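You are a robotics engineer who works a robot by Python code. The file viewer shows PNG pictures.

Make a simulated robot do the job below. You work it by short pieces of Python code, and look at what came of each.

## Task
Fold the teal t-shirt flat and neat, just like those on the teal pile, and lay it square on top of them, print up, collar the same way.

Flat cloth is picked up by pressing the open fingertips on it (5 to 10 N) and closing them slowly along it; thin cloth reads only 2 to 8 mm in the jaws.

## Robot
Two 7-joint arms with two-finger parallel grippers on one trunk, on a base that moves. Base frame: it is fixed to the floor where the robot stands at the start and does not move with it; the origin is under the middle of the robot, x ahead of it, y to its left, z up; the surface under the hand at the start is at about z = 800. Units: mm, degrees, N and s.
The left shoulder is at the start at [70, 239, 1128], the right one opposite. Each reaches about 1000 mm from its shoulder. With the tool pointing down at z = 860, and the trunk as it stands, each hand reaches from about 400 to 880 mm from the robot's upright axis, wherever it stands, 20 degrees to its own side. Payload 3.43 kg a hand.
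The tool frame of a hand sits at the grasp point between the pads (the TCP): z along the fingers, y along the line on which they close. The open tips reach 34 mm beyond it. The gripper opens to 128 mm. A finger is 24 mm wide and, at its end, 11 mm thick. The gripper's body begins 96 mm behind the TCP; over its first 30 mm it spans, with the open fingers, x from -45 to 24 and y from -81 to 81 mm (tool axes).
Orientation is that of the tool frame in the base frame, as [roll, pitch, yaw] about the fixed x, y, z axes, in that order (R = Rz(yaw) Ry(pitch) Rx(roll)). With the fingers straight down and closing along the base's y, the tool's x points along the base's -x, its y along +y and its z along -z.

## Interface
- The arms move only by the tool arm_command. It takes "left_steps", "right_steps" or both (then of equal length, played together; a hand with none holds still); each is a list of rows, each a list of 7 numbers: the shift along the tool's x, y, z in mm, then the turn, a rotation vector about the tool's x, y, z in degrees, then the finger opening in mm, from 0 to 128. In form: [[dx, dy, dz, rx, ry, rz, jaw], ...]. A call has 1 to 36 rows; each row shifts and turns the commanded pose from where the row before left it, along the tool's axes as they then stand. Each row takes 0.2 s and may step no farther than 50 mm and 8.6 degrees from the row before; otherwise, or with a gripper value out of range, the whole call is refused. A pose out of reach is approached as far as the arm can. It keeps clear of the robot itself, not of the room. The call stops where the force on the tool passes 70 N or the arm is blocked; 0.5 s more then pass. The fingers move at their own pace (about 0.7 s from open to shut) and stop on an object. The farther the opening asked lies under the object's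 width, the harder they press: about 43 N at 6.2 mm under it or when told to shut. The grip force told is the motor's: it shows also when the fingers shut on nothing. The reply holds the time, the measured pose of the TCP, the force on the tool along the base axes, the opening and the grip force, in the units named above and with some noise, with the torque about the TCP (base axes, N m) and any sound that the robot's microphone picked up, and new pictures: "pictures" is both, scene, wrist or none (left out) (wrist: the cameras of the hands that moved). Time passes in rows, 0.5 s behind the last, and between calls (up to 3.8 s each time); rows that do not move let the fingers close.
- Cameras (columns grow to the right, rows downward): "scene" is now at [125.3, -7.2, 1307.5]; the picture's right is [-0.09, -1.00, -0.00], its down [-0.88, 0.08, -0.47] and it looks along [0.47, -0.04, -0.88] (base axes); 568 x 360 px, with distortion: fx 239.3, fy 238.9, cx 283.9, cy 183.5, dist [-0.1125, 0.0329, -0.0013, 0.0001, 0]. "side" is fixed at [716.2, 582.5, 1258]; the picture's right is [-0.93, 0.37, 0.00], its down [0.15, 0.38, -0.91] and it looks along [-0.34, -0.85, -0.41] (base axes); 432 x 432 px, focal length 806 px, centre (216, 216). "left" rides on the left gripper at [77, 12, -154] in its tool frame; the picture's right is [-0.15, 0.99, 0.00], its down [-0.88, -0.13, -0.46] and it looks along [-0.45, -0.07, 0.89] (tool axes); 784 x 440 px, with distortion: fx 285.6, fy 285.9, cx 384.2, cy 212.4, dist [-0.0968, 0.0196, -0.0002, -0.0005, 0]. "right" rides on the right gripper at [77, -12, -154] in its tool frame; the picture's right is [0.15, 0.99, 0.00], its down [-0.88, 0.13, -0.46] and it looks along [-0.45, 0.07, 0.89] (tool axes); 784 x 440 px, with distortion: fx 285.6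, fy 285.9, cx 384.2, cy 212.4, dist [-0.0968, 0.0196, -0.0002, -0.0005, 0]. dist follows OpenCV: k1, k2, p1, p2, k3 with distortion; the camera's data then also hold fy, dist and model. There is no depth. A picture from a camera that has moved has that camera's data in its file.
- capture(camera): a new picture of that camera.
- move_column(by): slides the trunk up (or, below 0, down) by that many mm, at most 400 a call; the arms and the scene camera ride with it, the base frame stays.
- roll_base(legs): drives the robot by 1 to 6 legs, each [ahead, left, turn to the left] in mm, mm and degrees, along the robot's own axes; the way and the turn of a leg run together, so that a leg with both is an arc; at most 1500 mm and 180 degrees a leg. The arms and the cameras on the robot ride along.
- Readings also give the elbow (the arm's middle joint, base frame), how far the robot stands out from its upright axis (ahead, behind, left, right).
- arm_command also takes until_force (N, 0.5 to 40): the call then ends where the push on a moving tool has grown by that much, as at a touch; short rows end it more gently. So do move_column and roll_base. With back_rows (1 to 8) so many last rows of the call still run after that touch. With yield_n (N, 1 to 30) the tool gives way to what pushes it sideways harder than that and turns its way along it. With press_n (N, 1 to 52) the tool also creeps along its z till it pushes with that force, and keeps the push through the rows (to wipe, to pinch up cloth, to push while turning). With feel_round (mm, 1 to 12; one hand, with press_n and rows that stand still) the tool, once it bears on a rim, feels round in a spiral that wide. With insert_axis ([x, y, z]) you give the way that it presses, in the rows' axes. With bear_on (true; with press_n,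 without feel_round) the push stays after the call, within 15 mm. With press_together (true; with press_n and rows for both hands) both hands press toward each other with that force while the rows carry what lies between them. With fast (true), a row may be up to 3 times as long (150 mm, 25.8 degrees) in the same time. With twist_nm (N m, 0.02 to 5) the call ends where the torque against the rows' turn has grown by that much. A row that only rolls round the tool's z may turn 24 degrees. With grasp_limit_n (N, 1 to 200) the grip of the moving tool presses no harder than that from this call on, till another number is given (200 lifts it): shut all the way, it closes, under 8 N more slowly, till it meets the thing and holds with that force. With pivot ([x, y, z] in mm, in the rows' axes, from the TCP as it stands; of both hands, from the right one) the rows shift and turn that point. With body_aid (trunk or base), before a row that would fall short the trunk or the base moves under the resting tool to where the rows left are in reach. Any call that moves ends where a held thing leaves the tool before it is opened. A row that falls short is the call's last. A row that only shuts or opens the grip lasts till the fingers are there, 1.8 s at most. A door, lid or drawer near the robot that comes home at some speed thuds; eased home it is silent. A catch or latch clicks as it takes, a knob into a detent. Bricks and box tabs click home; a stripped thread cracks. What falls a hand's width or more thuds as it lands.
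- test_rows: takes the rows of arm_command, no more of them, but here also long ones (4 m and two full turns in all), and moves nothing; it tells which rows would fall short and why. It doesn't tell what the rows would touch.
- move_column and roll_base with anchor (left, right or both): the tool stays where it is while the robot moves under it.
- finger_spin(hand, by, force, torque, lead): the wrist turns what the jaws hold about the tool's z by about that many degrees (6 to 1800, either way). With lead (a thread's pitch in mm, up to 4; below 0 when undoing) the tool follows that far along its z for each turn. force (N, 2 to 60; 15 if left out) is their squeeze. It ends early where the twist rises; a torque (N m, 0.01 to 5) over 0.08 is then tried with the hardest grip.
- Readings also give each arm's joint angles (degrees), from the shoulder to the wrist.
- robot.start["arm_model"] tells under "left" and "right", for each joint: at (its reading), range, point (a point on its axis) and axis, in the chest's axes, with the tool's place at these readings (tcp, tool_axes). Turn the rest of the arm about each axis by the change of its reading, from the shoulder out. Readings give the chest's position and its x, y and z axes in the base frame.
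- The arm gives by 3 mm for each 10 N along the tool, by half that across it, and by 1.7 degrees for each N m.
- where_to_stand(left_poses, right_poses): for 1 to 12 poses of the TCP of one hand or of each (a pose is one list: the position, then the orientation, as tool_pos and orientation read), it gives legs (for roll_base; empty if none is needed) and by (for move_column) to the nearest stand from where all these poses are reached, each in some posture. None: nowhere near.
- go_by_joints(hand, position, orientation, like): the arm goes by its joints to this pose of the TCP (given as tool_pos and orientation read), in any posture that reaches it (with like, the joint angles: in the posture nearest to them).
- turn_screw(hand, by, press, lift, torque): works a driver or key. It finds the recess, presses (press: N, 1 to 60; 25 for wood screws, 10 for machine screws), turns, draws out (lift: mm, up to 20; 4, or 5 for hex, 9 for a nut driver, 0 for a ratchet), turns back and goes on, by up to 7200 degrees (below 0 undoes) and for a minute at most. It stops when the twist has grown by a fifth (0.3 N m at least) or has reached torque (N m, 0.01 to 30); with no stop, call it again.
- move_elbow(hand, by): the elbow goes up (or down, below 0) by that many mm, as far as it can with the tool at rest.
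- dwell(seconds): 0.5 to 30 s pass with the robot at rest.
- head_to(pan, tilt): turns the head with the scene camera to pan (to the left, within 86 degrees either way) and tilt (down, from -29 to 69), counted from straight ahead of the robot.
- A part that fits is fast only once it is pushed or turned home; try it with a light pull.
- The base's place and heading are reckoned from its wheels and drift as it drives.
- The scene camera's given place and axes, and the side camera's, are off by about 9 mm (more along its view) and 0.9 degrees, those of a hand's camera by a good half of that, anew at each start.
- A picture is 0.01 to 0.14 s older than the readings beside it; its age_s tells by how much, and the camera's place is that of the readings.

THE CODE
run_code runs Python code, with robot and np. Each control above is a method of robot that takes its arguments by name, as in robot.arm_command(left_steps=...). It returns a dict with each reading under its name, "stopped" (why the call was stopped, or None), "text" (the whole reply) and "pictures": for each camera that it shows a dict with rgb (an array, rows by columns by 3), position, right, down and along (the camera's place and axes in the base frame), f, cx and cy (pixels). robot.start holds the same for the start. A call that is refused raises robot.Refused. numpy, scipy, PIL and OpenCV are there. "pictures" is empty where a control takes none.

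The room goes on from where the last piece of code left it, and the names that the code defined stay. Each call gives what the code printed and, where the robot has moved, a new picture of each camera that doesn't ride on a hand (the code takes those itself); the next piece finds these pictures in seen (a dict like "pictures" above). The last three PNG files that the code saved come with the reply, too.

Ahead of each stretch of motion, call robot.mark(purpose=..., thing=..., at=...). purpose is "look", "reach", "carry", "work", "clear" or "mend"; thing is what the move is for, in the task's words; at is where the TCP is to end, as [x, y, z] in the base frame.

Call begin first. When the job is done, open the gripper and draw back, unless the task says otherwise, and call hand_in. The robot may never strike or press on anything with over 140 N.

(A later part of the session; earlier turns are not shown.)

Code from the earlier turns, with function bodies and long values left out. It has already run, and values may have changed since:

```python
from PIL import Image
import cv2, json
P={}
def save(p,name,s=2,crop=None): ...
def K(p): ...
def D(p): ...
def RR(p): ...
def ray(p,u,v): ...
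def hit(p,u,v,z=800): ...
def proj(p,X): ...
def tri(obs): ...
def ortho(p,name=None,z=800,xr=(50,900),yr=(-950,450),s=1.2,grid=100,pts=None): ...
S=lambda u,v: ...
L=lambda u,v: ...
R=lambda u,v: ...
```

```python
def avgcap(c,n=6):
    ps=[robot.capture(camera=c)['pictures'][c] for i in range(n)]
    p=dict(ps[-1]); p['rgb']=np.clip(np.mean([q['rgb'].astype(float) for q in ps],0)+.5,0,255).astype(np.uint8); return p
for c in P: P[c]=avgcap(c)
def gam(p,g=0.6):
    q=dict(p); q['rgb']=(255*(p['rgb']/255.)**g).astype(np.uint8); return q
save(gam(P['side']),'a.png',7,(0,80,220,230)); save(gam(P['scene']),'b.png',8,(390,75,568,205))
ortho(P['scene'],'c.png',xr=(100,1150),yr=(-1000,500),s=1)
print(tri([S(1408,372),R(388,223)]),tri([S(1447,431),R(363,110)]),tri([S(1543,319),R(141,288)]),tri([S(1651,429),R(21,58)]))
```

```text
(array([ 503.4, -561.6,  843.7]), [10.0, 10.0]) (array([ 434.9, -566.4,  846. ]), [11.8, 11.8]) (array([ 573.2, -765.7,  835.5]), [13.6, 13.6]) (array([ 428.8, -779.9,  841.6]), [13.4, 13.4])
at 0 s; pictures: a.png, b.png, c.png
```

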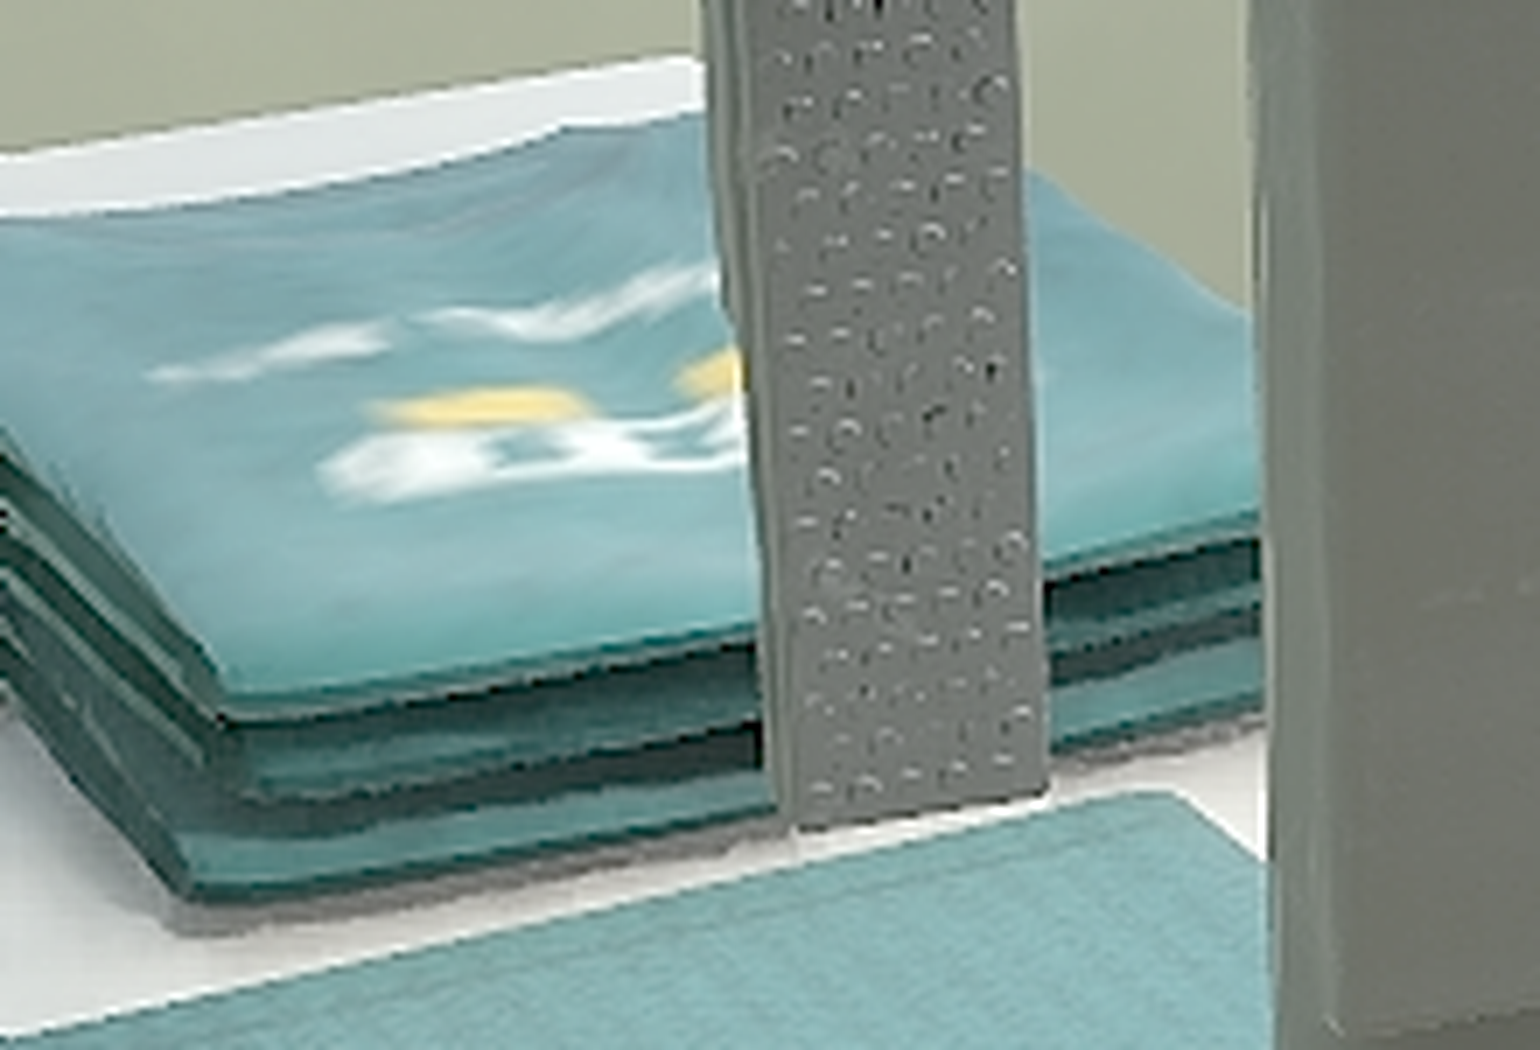

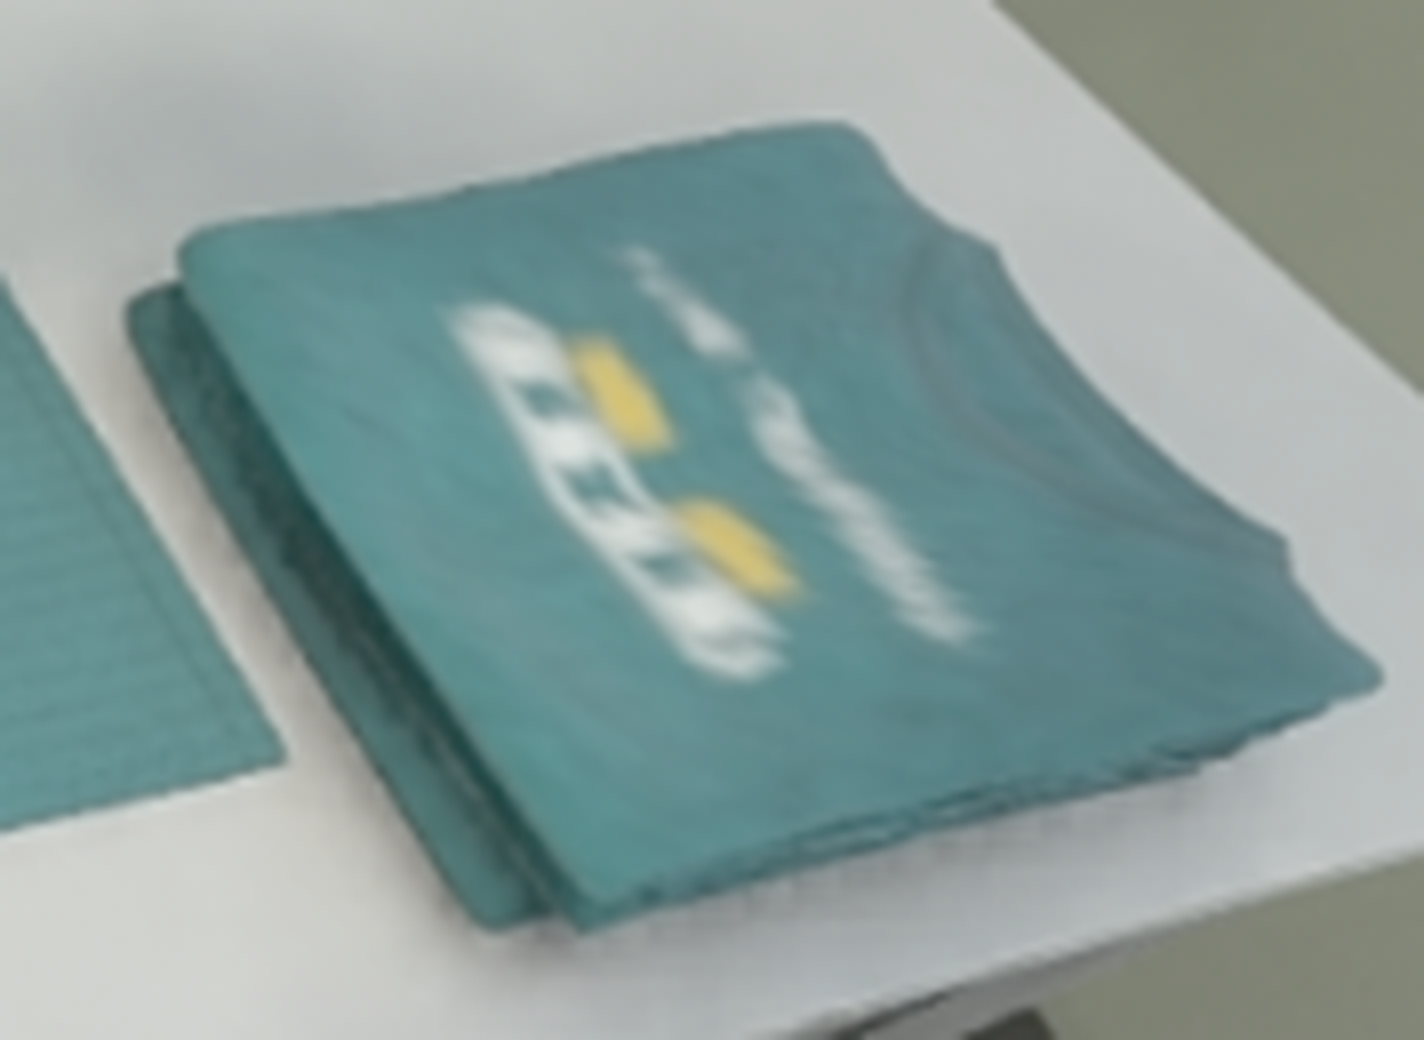

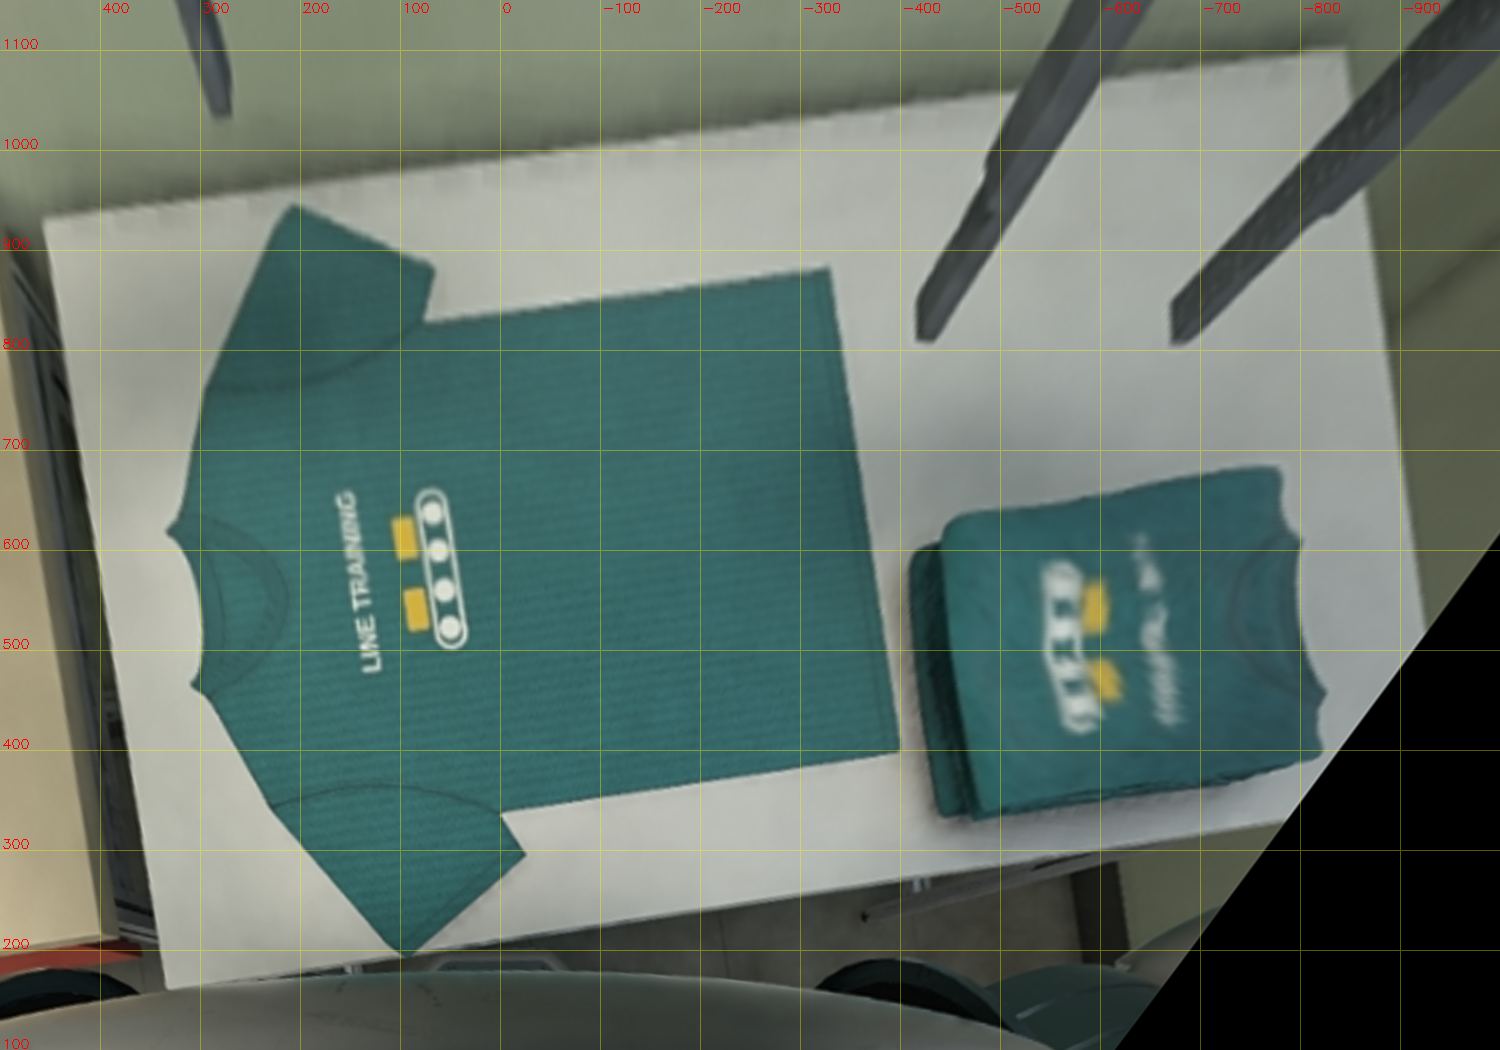

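```python
from scipy.optimize import least_squares
from scipy.spatial.transform import Rotation as Rot
def corr(p,c):
    # c: 3 shift (camera axes, mm), 3 turn (camera axes, deg)
    q=dict(p); M=RR(p); U,_,Vt=np.linalg.svd(M); M=U@Vt
    q['position']=np.array(p['position'],float)+M.T@c[:3]
    M2=Rot.from_rotvec(np.radians(c[3:6])).as_matrix()@M
    q['right'],q['down'],q['along']=M2; return q
s_=lambda u,v:('scene',(u+.5)/3-.5,(v+.5)/3-.5)
l_=lambda u,v:('left',(u+.5)/2-.5,(v+.5)/2-.5)
r_=lambda u,v:('right',(u+.5)/2-.5,(v+.5)/2-.5)
F=dict(c1=[s_(747,431),l_(533,181),r_(1176,349)],c2=[s_(740,399),l_(555,231),r_(1162,391)],c3=[s_(734,367),l_(577,281),r_(1149,432)],c4=[s_(727,337),l_(597,326),r_(1134,470)],
 collN=[s_(448,511),l_(887,29),r_(1456,335)],collF=[s_(452,377),l_(931,253),r_(1374,482)],hemN=[s_(1277,511),r_(628,77),('side',169,193)],hemF=[s_(1066,168),l_(319,600)],pitF=[s_(720,214),l_(661,519)],pitN=[s_(818,622),r_(1225,95),('side',353,332)],
 slBF=[s_(729,184),l_(661,560)],slBN=[s_(857,668),r_(1217,17),('side',377,309)],shN=[s_(523,637),r_(1482,165)],shF=[s_(516,271),l_(888,425)],tabFR=[s_(1373,68),l_(88,747)],slTF=[s_(611,161)],slTN=[s_(697,825)])
F['c1'].append(('side',198,401)); F['c2'].append(('side',160,413))
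names=list(F); cams=['scene','left','right','side']
st=robot.start
def Rtool(o): return Rot.from_euler('xyz',o,degrees=True).as_matrix()
def tip(h,x,y,z): return np.array(st[h+'_tool_pos'])+Rtool(st[h+'_orientation'])@np.array([x,y,z])
for h in ['left','right']:
    for sy in (-1,1):
        print(h,sy,[ (proj(P[h],tip(h,sx*12,sy*64,34))[0]+.5)*2-.5 for sx in (1,-1)], (proj(P['scene'],tip(h,0,sy*69.5,34))[0]+.5)*3-.5)
def res(x,ft=True):
    C={c:corr(P[c],x[6*i:6*i+6]) for i,c in enumerate(cams)}; zt=x[24]; out=[]
    for j,n in enumerate(names):
        X=[x[25+2*j],x[26+2*j],zt-(2 if n=='tabFR' else 0)]
        for c,u,v in F[n]: out+=list((proj(C[c],X)[0]-[u,v])/(0.5 if c!='side' else 1.5))
    for i,c in enumerate(cams):
        k=1 if c in('scene','side') else .55
        out+=list(x[6*i:6*i+3]/(5*k))+list(x[6*i+3:6*i+6]/(0.55*k))
    out.append((zt-802)/5)
    if ft:
        for h,sy,(u,v) in [('left',1,(350,137)),('left',-1,(562,119)),('right',1,(1160,196)),('right',-1,(1357,193))]:
            out+=list((proj(C['scene'],tip(h,0,sy*69.5,34))[0]-[(u+.5)/3-.5,(v+.5)/3-.5])/1.5)
    return np.array(out)
x0=np.r_[np.zeros(24),802,np.concatenate([hit(P[F[n][0][0]],*F[n][0][1:])[:2] for n in names])]
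for ft in (False,True):
    sol=least_squares(res,x0,args=(ft,),loss='soft_l1'); x=sol.x
    print(sol.cost,x[:24].reshape(4,6),x[24]); print({n:x[25+2*j:27+2*j].round().tolist() for j,n in enumerate(names)}); print(res(x,ft))
```

```text
left -1 [array([582.8, 375.3]), array([601.2, 434.4])] [576.9 109.8]
left 1 [array([945.8, 324.1]), array([946.6, 388.1])] [366.7 130.8]
right -1 [array([587.8, 328.5]), array([587.2, 392.3])] [1388.1  180.9]
right 1 [array([950.5, 378.7]), array([932.4, 437.4])] [1183.   183.5]
13.922661794288539 [[ 2.8 -1.8 -9.7  0.3 -1.  -0.1]
 [ 0.6 -0.7 -1.   0.2  0.3 -0. ]
 [-0.2  0.7  2.2  0.2 -0.  -0.1]
 [ 0.5  4.5  1.9  0.5  0.2 -0. ]] 803.3572909997177
{'c1': [518.0, 36.0], 'c2': [555.0, 41.0], 'c3': [594.0, 47.0], 'c4': [633.0, 52.0], 'collN': [462.0, 296.0], 'collF': [614.0, 319.0], 'hemN': [393.0, -419.0], 'hemF': [881.0, -351.0], 'pitF': [824.0, 59.0], 'pitN': [333.0, -11.0], 'slBF': [873.0, 47.0], 'slBN': [291.0, -38.0], 'shN': [338.0, 217.0], 'shF': [756.0, 277.0], 'tabFR': [1116.0, -888.0], 'slTF': [939.0, 189.0], 'slTN': [189.0, 83.0]}
[ 0.6  0.3  0.7 -0.4 -0.5  0.6  0.4 -0.4  0.7  0.2  0.1  0.  -0.   0.
  0.2  0.6 -0.2  0.2  0.1  0.  -0.3 -0.1  0.6  0.4 -0.2  1.6  1.4 -0.5
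 -0.1 -0.9 -0.2 -0.1  0.3  0.   0.  -0.2  0.1 -0.7 -0.4  0.6  0.8  0.3
  0.3  0.3  0.1 -0.2 -0.2 -0.6 -0.2 -0.2 -0.3 -0.4 -0.2 -0.1 -0.9 -2.
 -0.2 -0.6  0.  -0.5  0.5  1.1  0.3  0.3 -0.1  0.1  0.  -0.2 -1.2  0.9
 -0.2  0.4 -0.2  0.1 -0.7  0.1 -0.3  0.1 -0.2 -0.1 -0.2  0.  -0.  -0.
 -0.  -0.   0.6 -0.4 -1.9  0.5 -1.8 -0.2  0.2 -0.3 -0.4  0.7  1.1 -0.1
 -0.1  0.2  0.8  0.8 -0.  -0.2  0.1  0.9  0.4  1.   0.4 -0.   0.3]
14.662030778457916 [[ 2.7 -3.8 -9.   0.3 -1.  -0.1]
 [-0.2  0.2 -0.8  0.3  0.3 -0. ]
 [-0.1  1.8  2.3  0.3  0.  -0.1]
 [-0.3  3.7  2.4  0.5  0.3 -0. ]] 804.6970695319851
{'c1': [519.0, 35.0], 'c2': [556.0, 40.0], 'c3': [595.0, 46.0], 'c4': [634.0, 51.0], 'collN': [463.0, 295.0], 'collF': [615.0, 318.0], 'hemN': [394.0, -419.0], 'hemF': [882.0, -351.0], 'pitF': [825.0, 58.0], 'pitN': [335.0, -11.0], 'slBF': [874.0, 47.0], 'slBN': [292.0, -38.0], 'shN': [340.0, 216.0], 'shF': [756.0, 276.0], 'tabFR': [1117.0, -888.0], 'slTF': [939.0, 187.0], 'slTN': [191.0, 82.0]}
[ 0.5  0.4  0.6 -0.4 -0.5  0.6  0.3 -0.4  0.6  0.2  0.1  0.1  0.   0.1
  0.2  0.5 -0.2  0.3  0.1  0.  -0.3 -0.1  0.5  0.4 -0.2  1.7  1.3 -0.5
 -0.1 -0.9 -0.2 -0.1  0.3 -0.  -0.1 -0.2  0.1 -0.6 -0.5  0.5  0.7  0.4
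  0.2  0.3  0.2 -0.1 -0.2 -0.6 -0.2 -0.2 -0.3 -0.4 -0.2 -0.1 -0.8 -2.
 -0.1 -0.6  0.  -0.5  0.4  1.1  0.3  0.3 -0.   0.1  0.1 -0.2 -1.2  0.8
 -0.1  0.4 -0.1  0.1 -0.8  0.2 -0.3  0.1 -0.2 -0.1 -0.1  0.   0.  -0.
 -0.   0.   0.5 -0.8 -1.8  0.5 -1.9 -0.2 -0.1  0.1 -0.3  0.9  1.1 -0.1
 -0.   0.6  0.8  0.9  0.  -0.2 -0.1  0.7  0.5  1.   0.5 -0.1  0.5  0.6
 -0.1  0.1 -0.4 -0.4 -0.4  0.1 -0.1]
at 0 s; pictures: none, as the robot has not moved
```

```python
CAL={c:x[6*i:6*i+6].copy() for i,c in enumerate(cams)}
FP={n:x[25+2*j:27+2*j].copy() for j,n in enumerate(names)}
hm=(FP['hemN']+FP['hemF'])/2; cm=(FP['collN']+FP['collF'])/2
d=cm-hm; TH=np.arctan2(-d[0],d[1]); print(np.degrees(TH),np.linalg.norm(d))
RT=Rot.from_euler('z',TH).as_matrix()
def W(a,b,z): return RT@np.array([a,b,z],float)
def T(X):
    X=np.array(X,float)
    if len(X)==2: X=np.r_[X,0]
    return RT.T@X
print({n:T(v)[:2].round().tolist() for n,v in FP.items()})
def cap(c,n=4): return corr(avgcap(c,n),CAL[c])
def inT(p):
    q=dict(p)
    for k in ['position','right','down','along']: q[k]=RT.T@np.array(p[k],float)
    return q
C0={c:corr(P[c],CAL[c]) for c in cams}
ortho(gam(inT(C0['scene']),.8),'a.png',z=804,xr=(150,1050),yr=(-1050,350),s=1.2,grid=50)
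ortho(gam(inT(C0['scene']),.8),'b.png',z=845,xr=(200,620),yr=(-920,-420),s=2.4,grid=50)
ortho(gam(inT(C0['right']),.8),'c.png',z=845,xr=(200,620),yr=(-920,-420),s=2.4,grid=50)
def S(u,v): return (C0['scene'],(u+.5)/3-.5,(v+.5)/3-.5)
def R(u,v): return (C0['right'],(u+.5)/2-.5,(v+.5)/2-.5)
for o in [[S(1408,372),R(388,223)],[S(1447,431),R(363,110)],[S(1543,319),R(141,288)],[S(1651,429),R(21,58)]]:
    X,e=tri(o); print(T(X),e)
```

```text
8.180896177578672 698.3291230543682
{'c1': [519.0, -39.0], 'c2': [556.0, -39.0], 'c3': [596.0, -39.0], 'c4': [635.0, -39.0], 'collN': [500.0, 226.0], 'collF': [654.0, 227.0], 'hemN': [331.0, -471.0], 'hemF': [823.0, -473.0], 'pitF': [824.0, -59.0], 'pitN': [330.0, -59.0], 'slBF': [872.0, -78.0], 'slBN': [284.0, -79.0], 'shN': [367.0, 165.0], 'shF': [788.0, 165.0], 'tabFR': [979.0, -1038.0], 'slTF': [956.0, 52.0], 'slTN': [200.0, 55.0]}
[ 412.4 -625.3  860.6] [1.6, 1.6]
[ 346.4 -625.   857.3] [0.4, 0.4]
[ 454.3 -846.5  843.7] [0.4, 0.4]
[ 309.8 -849.3  842.9] [1.0, 1.0]
at 0 s; pictures: a.png, b.png, c.png
```

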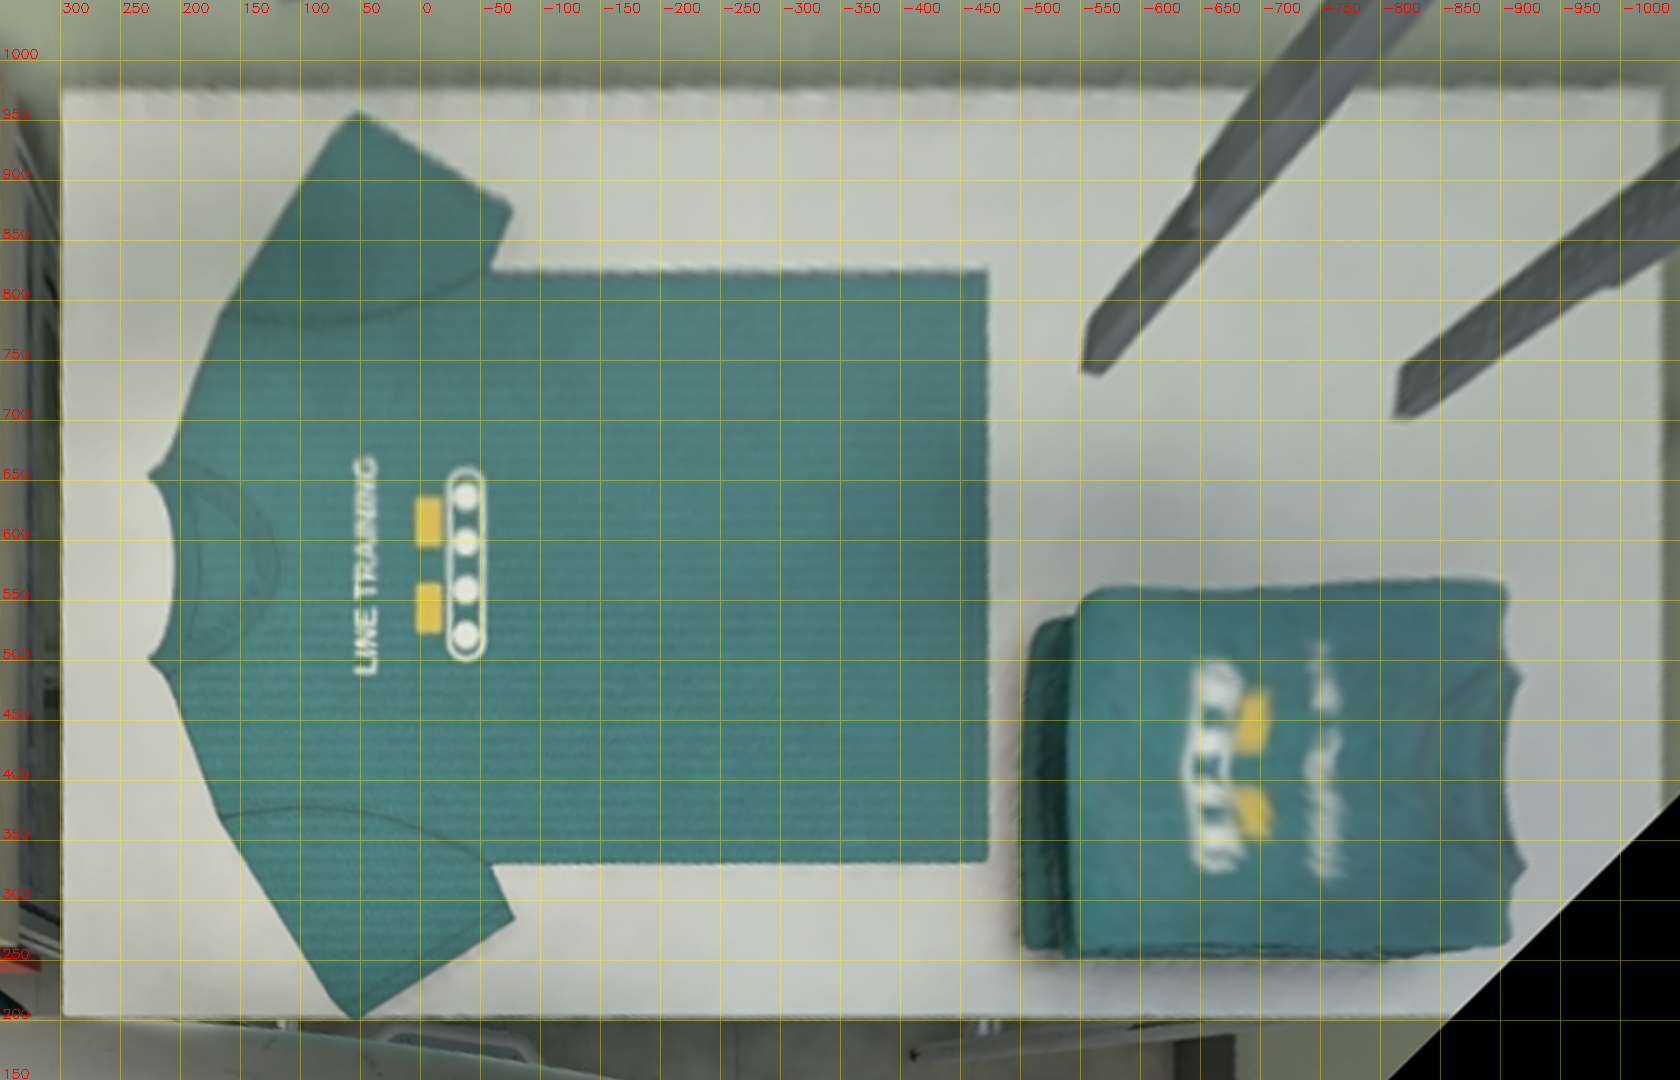

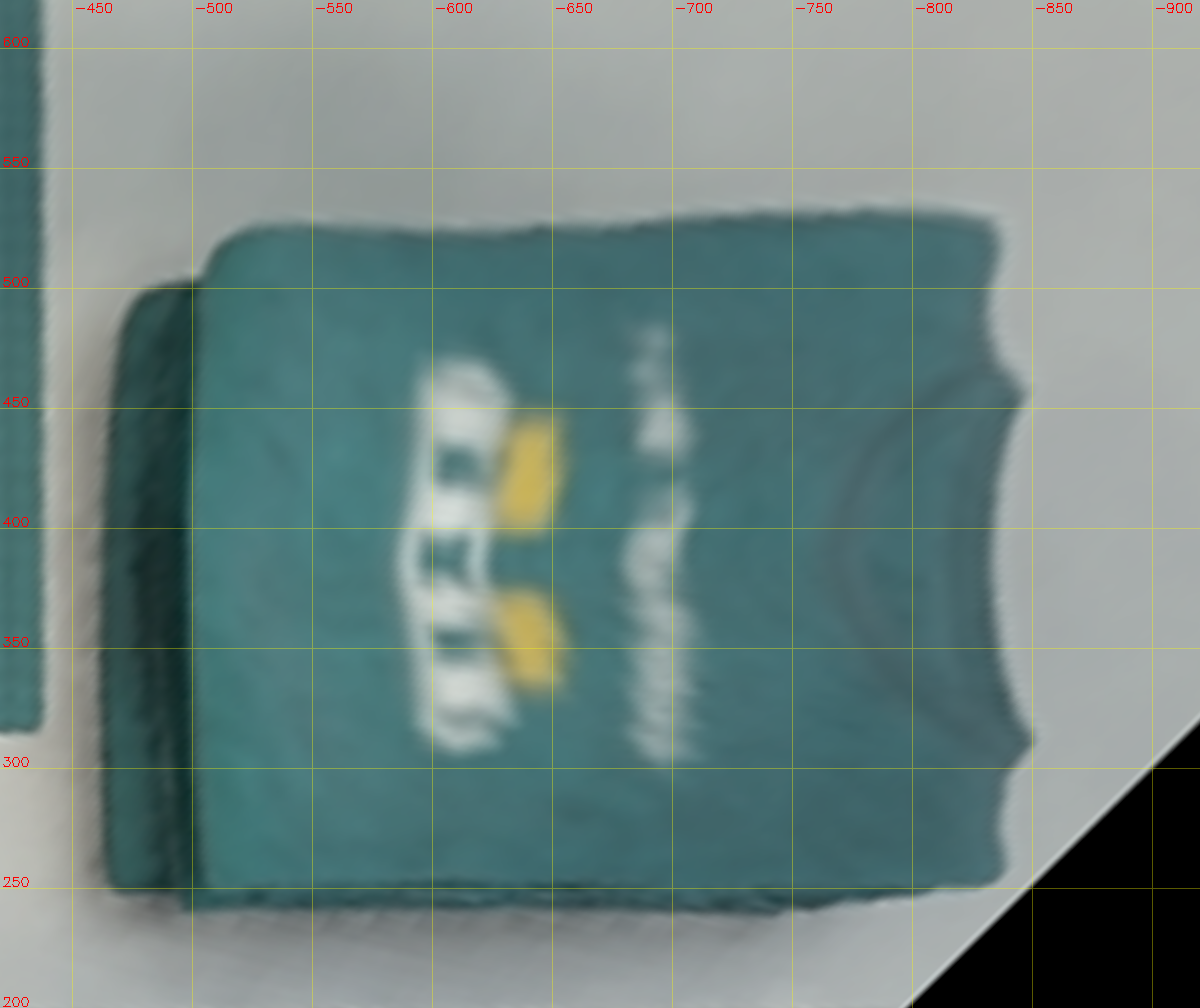

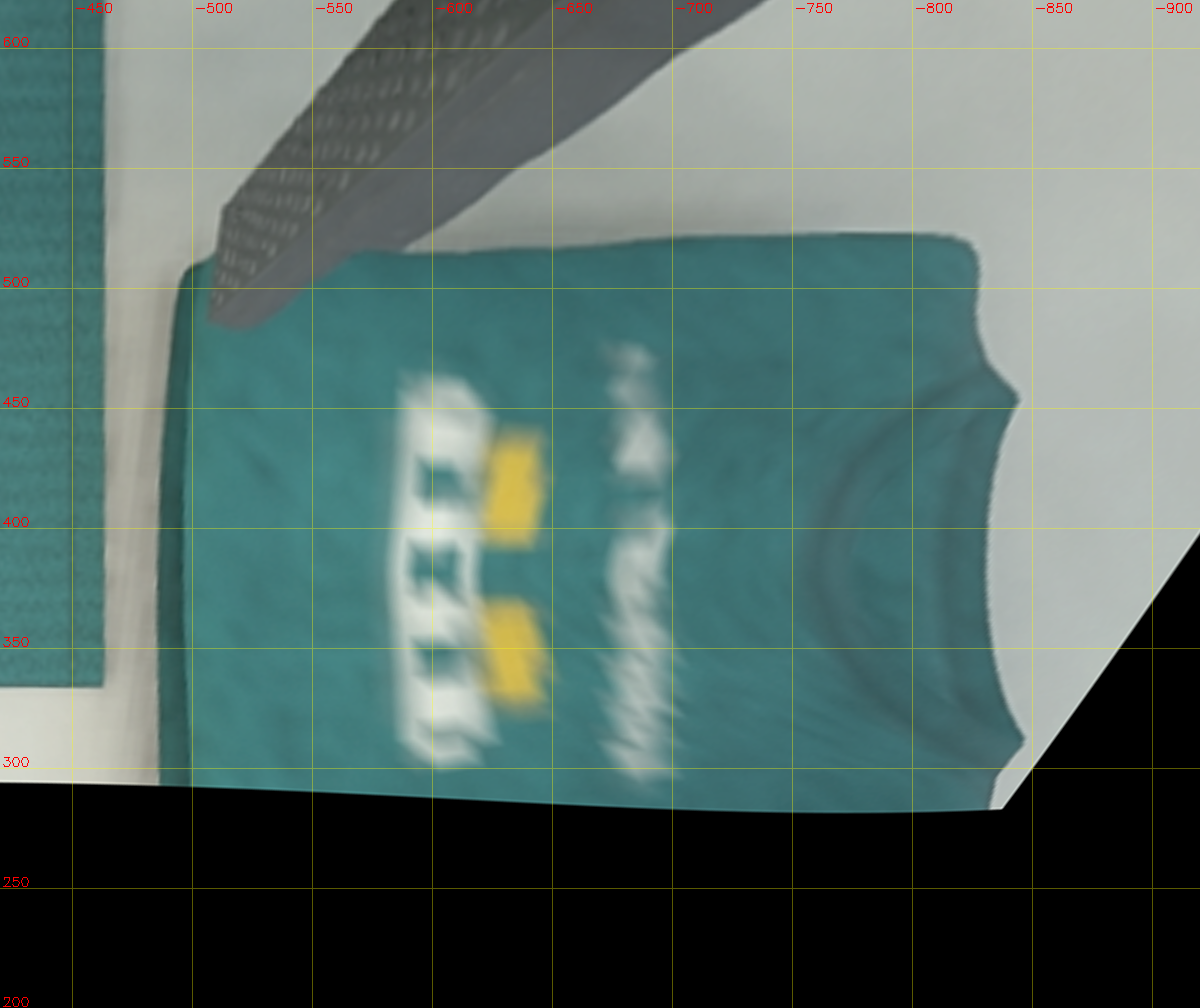

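```python
for n,(u,v) in dict(foot=(1312,700),base1=(1520,630),base2=(1590,725),basetop1=(1562,606),basetop2=(1628,705),corner=(1500,185),corner2=(1700,10),bumper1=(740,825),bumper2=(910,800),wheelL=(620,850)).items():
    print(n,T(hit(*S(u,v),z=0)),T(hit(*S(u,v),z=100)),T(hit(*S(u,v),z=300)))
for u,v in [(432,203),(310,232),(432,180),(301,211)]:
    print('side',T(hit(C0['side'],u,v,0)))
# helpers
def Rdown(yaw,tiltx=0,tilty=0):
    # yaw: turn about z from the start orientation, in table axes; tilts about the tool's own x and y
    R0=np.array([[-1,0,0],[0,1,0],[0,0,-1.]])
    return RT@Rot.from_euler('z',yaw,degrees=True).as_matrix()@R0@Rot.from_euler('x',tiltx,degrees=True).as_matrix()@Rot.from_euler('y',tilty,degrees=True).as_matrix()
def eul(Rm): return Rot.from_matrix(Rm).as_euler('xyz',degrees=True).tolist()
def tcp(a,b,ztip,Rm): return W(a,b,ztip)-34*Rm[:,2]
def pose(a,b,z,Rm): return tcp(a,b,z,Rm).tolist()+eul(Rm)
Lp=[pose(a,168,z,Rdown(90)) for a,z in [(441,802),(682,1050),(400,802),(672,802),(431,1050),(705,802)]]
Rp=[pose(a,-455,z,Rdown(-90)) for a,z in [(441,802),(682,1050),(400,802),(672,802),(431,1050),(705,802)]]
print(robot.where_to_stand(left_poses=Lp,right_poses=Rp))
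print(robot.where_to_stand(left_poses=[pose(445,-125,z,Rdown(180,0,15)) for z in (802,1200)],right_poses=[pose(683,-125,z,Rdown(0,0,15)) for z in (802,1200)]))
print(robot.where_to_stand(left_poses=[pose(502,b,z,Rdown(0,0,15)) for b,z in ((-850,1220),(-670,1040),(-490,865))],right_poses=[pose(264,b,z,Rdown(-180,0,15)) for b,z in ((-850,1220),(-670,1040),(-490,865))]))
print(Rdown(0,0,15))
```

```text
foot [  250.5 -1014.5    -0. ] [ 240.7 -939.6  100. ] [ 221.2 -789.7  300. ]
base1 [  259.9 -1565.4     0. ] [  249.4 -1448.6   100. ] [  228.4 -1215.1   300. ]
base2 [   43.2 -1574.8     0. ] [   49.1 -1457.4   100. ] [   61.  -1222.4   300. ]
basetop1 [  282.6 -1704.5     0. ] [  270.4 -1577.2   100. ] [  245.9 -1322.5   300. ]
basetop2 [   56.6 -1686.9     0. ] [   61.5 -1560.9   100. ] [   71.4 -1308.9   300. ]
corner [ 1604.6 -2616.8     0. ] [ 1492.1 -2420.3   100. ] [ 1266.9 -2027.1   300. ]
corner2 [ 2397.9 -4205.2     0. ] [ 2225.1 -3888.1   100. ] [ 1879.4 -3253.7   300. ]
bumper1 [306.9 109.4   0. ] [292.9  99.  100. ] [264.7  78.3 300. ]
bumper2 [ 277.5 -191.8    0. ] [ 265.7 -179.3  100. ] [ 242.  -154.3  300. ]
wheelL [311.9 321.6   0. ] [297.5 295.1 100. ] [268.6 242.1 300. ]
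side [-1322.4 -1571.2     0. ]
side [ -769.1 -1597.7     0. ]
side [-1486.2 -1744.8     0. ]
side [ -845.4 -1761.3     0. ]
{'stopped': None, 'text': 'legs: [[75.0, -75.0, 0.0], [0.0, 0.0, 15.0]]\nby: 100.0', 'legs': [[75.0, -75.0, 0.0], [0.0, 0.0, 15.0]], 'by': 100.0, 'pictures': {}}
{'stopped': None, 'text': 'legs: [[150.0, -75.0, 0.0], [0.0, 0.0, 15.0]]\nby: 100.0', 'legs': [[150.0, -75.0, 0.0], [0.0, 0.0, 15.0]], 'by': 100.0, 'pictures': {}}
{'stopped': None, 'text': 'legs: [[75.0, -375.0, 0.0], [0.0, 0.0, -60.0]]\nby: 300.0', 'legs': [[75.0, -375.0, 0.0], [0.0, 0.0, -60.0]], 'by': 300.0, 'pictures': {}}
[[-1.  -0.1 -0.3]
 [-0.1  1.  -0. ]
 [ 0.3  0.  -1. ]]
at 0 s; pictures: scene, side
```

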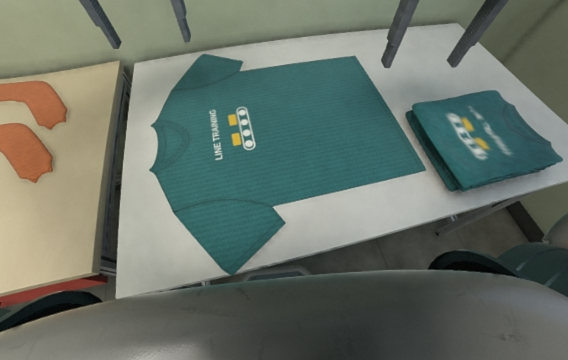

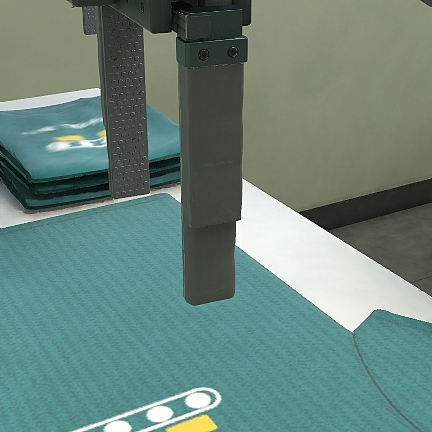

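```python
last=dict(robot.start)
def upd(r):
    for k,v in r.items():
        if k!='pictures': last[k]=v
    return r
def cur(h): return np.array(last[h+'_tool_pos'],float),Rtool(last[h+'_orientation'])
def tipT(h):
    p,Rm=cur(h); return T(p+34*Rm[:,2])
def rows(h,way,start=None):
    # way: list of (tip position in table axes, R, jaw)
    p,Rm=start or cur(h); out=[]
    for q,R2,j in way:
        p2=tcp(*q,R2)
        out.append([float(v) for v in np.r_[Rm.T@(p2-p),np.degrees(Rot.from_matrix(Rm.T@R2).as_rotvec()),j]]); p,Rm=p2,R2
    return out
def show(r):
    print('t',r.get('time'),'stopped',r.get('stopped'))
    for h in ('left','right'):
        print(h,'tip',tipT(h),'ori',last[h+'_orientation'],'F',last[h+'_contact_force'],'w',last[h+'_width'],last[h+'_grasp_force'],'q',last[h+'_joint angles'],'elb',last[h+'_elbow'])
    print(last['chest position'],last['robot x, y, heading'],last['stands out'])
seq=[(441,850),(441,802),(682,1050),(400,805),(400,860),(672,860),(672,802),(431,1050),(705,805)]
print(robot.test_rows(left_steps=rows('left',[((a,168,z),Rdown(90),50) for a,z in seq]))['text'])
print(robot.test_rows(right_steps=rows('right',[((a,-455,z),Rdown(-90),50) for a,z in seq]))['text'])
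```

```text
left hand would fall short: row 4, 5 (row 4: joint 4 at its end (1 is at the shoulder); short by 8.0 mm and 0.0 degrees; another posture of the arm reaches the last pose; with body_aid the robot looks for a place from which the rows are in reach)
every row is in reach
at 0 s; pictures: scene, side
```

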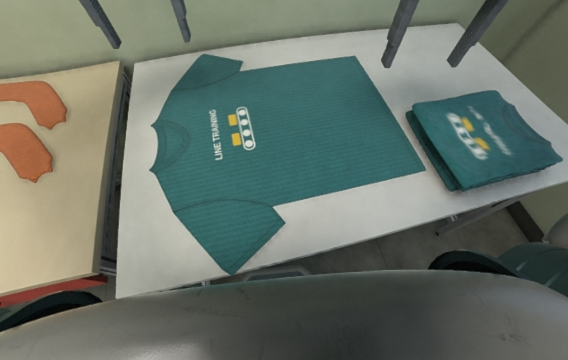

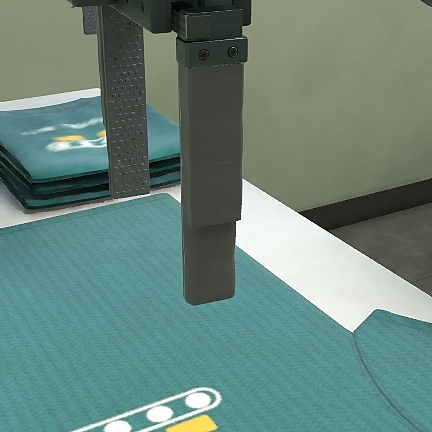

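```python
from scipy.spatial.transform import Slerp
def ease(n,acc=0.25):
    t=(np.arange(n*20)+.5)/(n*20); v=np.minimum(1,np.minimum(t,1-t)/acc); v=np.sin(v*np.pi/2)**2*.9+.1*v
    s=np.cumsum(v); return (s/s[-1])[19::20]
def bez(pts,m=200):
    pts=np.array(pts,float); t=np.linspace(0,1,m)[:,None,None]; Q=np.repeat(pts[None],m,0)
    while Q.shape[1]>1: Q=Q[:,:-1]*(1-t)+Q[:,1:]*t
    return Q[:,0]
def along(poly,s):
    poly=np.array(poly,float); d=np.r_[0,np.cumsum(np.linalg.norm(np.diff(poly,axis=0),axis=1))]; d/=d[-1]
    return np.stack([np.interp(s,d,poly[:,k]) for k in range(poly.shape[1])],1)
def glide(h,ctrl,R2,j2,n,rend=0.85,jend=0.7,j0=None):
    s=ease(n); pts=along(bez([tipT(h)]+list(ctrl)),s); R1=cur(h)[1]
    sl=Slerp([0,1],Rot.from_matrix([R1,R2])); j0=last[h+'_width'] if j0 is None else j0
    return [(q,sl(min(1,si/rend)).as_matrix(),float(np.clip(j0+(j2-j0)*min(1,si/jend),0,128))) for q,si in zip(pts,s)]
def chk(rs): 
    a=np.array(rs); return len(a),np.linalg.norm(a[:,:3],axis=1).max().round(1),np.linalg.norm(a[:,3:6],axis=1).max().round(1)
seq=[(713,850),(713,802),(478,1048),(740,808),(740,860),(480,860),(480,802),(720,1048),(440,808)]
print(robot.test_rows(left_steps=rows('left',[((a,168,z),Rdown(90),50) for a,z in seq]),right_steps=rows('right',[((a,-455,z),Rdown(-90),50) for a,z in seq]))['text'])
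wl=glide('left',[(713,168,960),(713,168,830)],Rdown(90),50,20,rend=.95); wr=glide('right',[(713,-455,960),(713,-455,830)],Rdown(-90),50,20,rend=.95)
rl,rr=rows('left',wl),rows('right',wr); print(chk(rl),chk(rr))
t=robot.test_rows(left_steps=rl,right_steps=rr)['text']; print(t)
if 'short' not in t:
    robot.mark(purpose='reach',thing='teal t-shirt, far fold line at shoulder and hem',at=tcp(713,168,802,Rdown(90)).tolist())
    r=upd(robot.arm_command(left_steps=rl,right_steps=rr)); show(r)
    pl,pr=cap('left'),cap('right'); save(pl,'a.png',1.5); save(pr,'b.png',1.5)
    a=ortho(inT(pl),None,z=803,xr=(560,860),yr=(0,300),s=2.5,grid=50,pts=[(713-25,168),(713+25,168)]); b=ortho(inT(pr),None,z=803,xr=(560,860),yr=(-600,-300),s=2.5,grid=50,pts=[(713-25,-455),(713+25,-455)])
    Image.fromarray(np.hstack([a,b])).save('c.png')
```

```text
every row is in reach
(20, np.float64(17.2), np.float64(6.9)) (20, np.float64(25.0), np.float64(5.7))
every row is in reach
t 5.1 stopped None
left tip [711.4 168.9 830.6] ori [-179.9, 0.0, -81.8] F [0.3, 0.3, 0.4] w 50.2 0.1 q [100.2, 38.2, -110.8, 86.4, -81.1, 76.0, -36.1] elb [422.0, 481.0, 1179.0]
right tip [ 711.7 -454.1  830.9] ori [-179.9, -0.3, 98.1] F [0.0, -0.3, 0.1] w 49.9 0.1 q [96.2, 33.0, -109.2, 57.5, -76.7, 79.5, -75.7] elb [445.0, -447.0, 1158.0]
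[5.6, -0.1, 1127.6] [1.9, -0.6, -0.1] [840.0, 300.0, 560.0, 530.0]
at 5 s; pictures: scene, side, a.png, b.png, c.png
```

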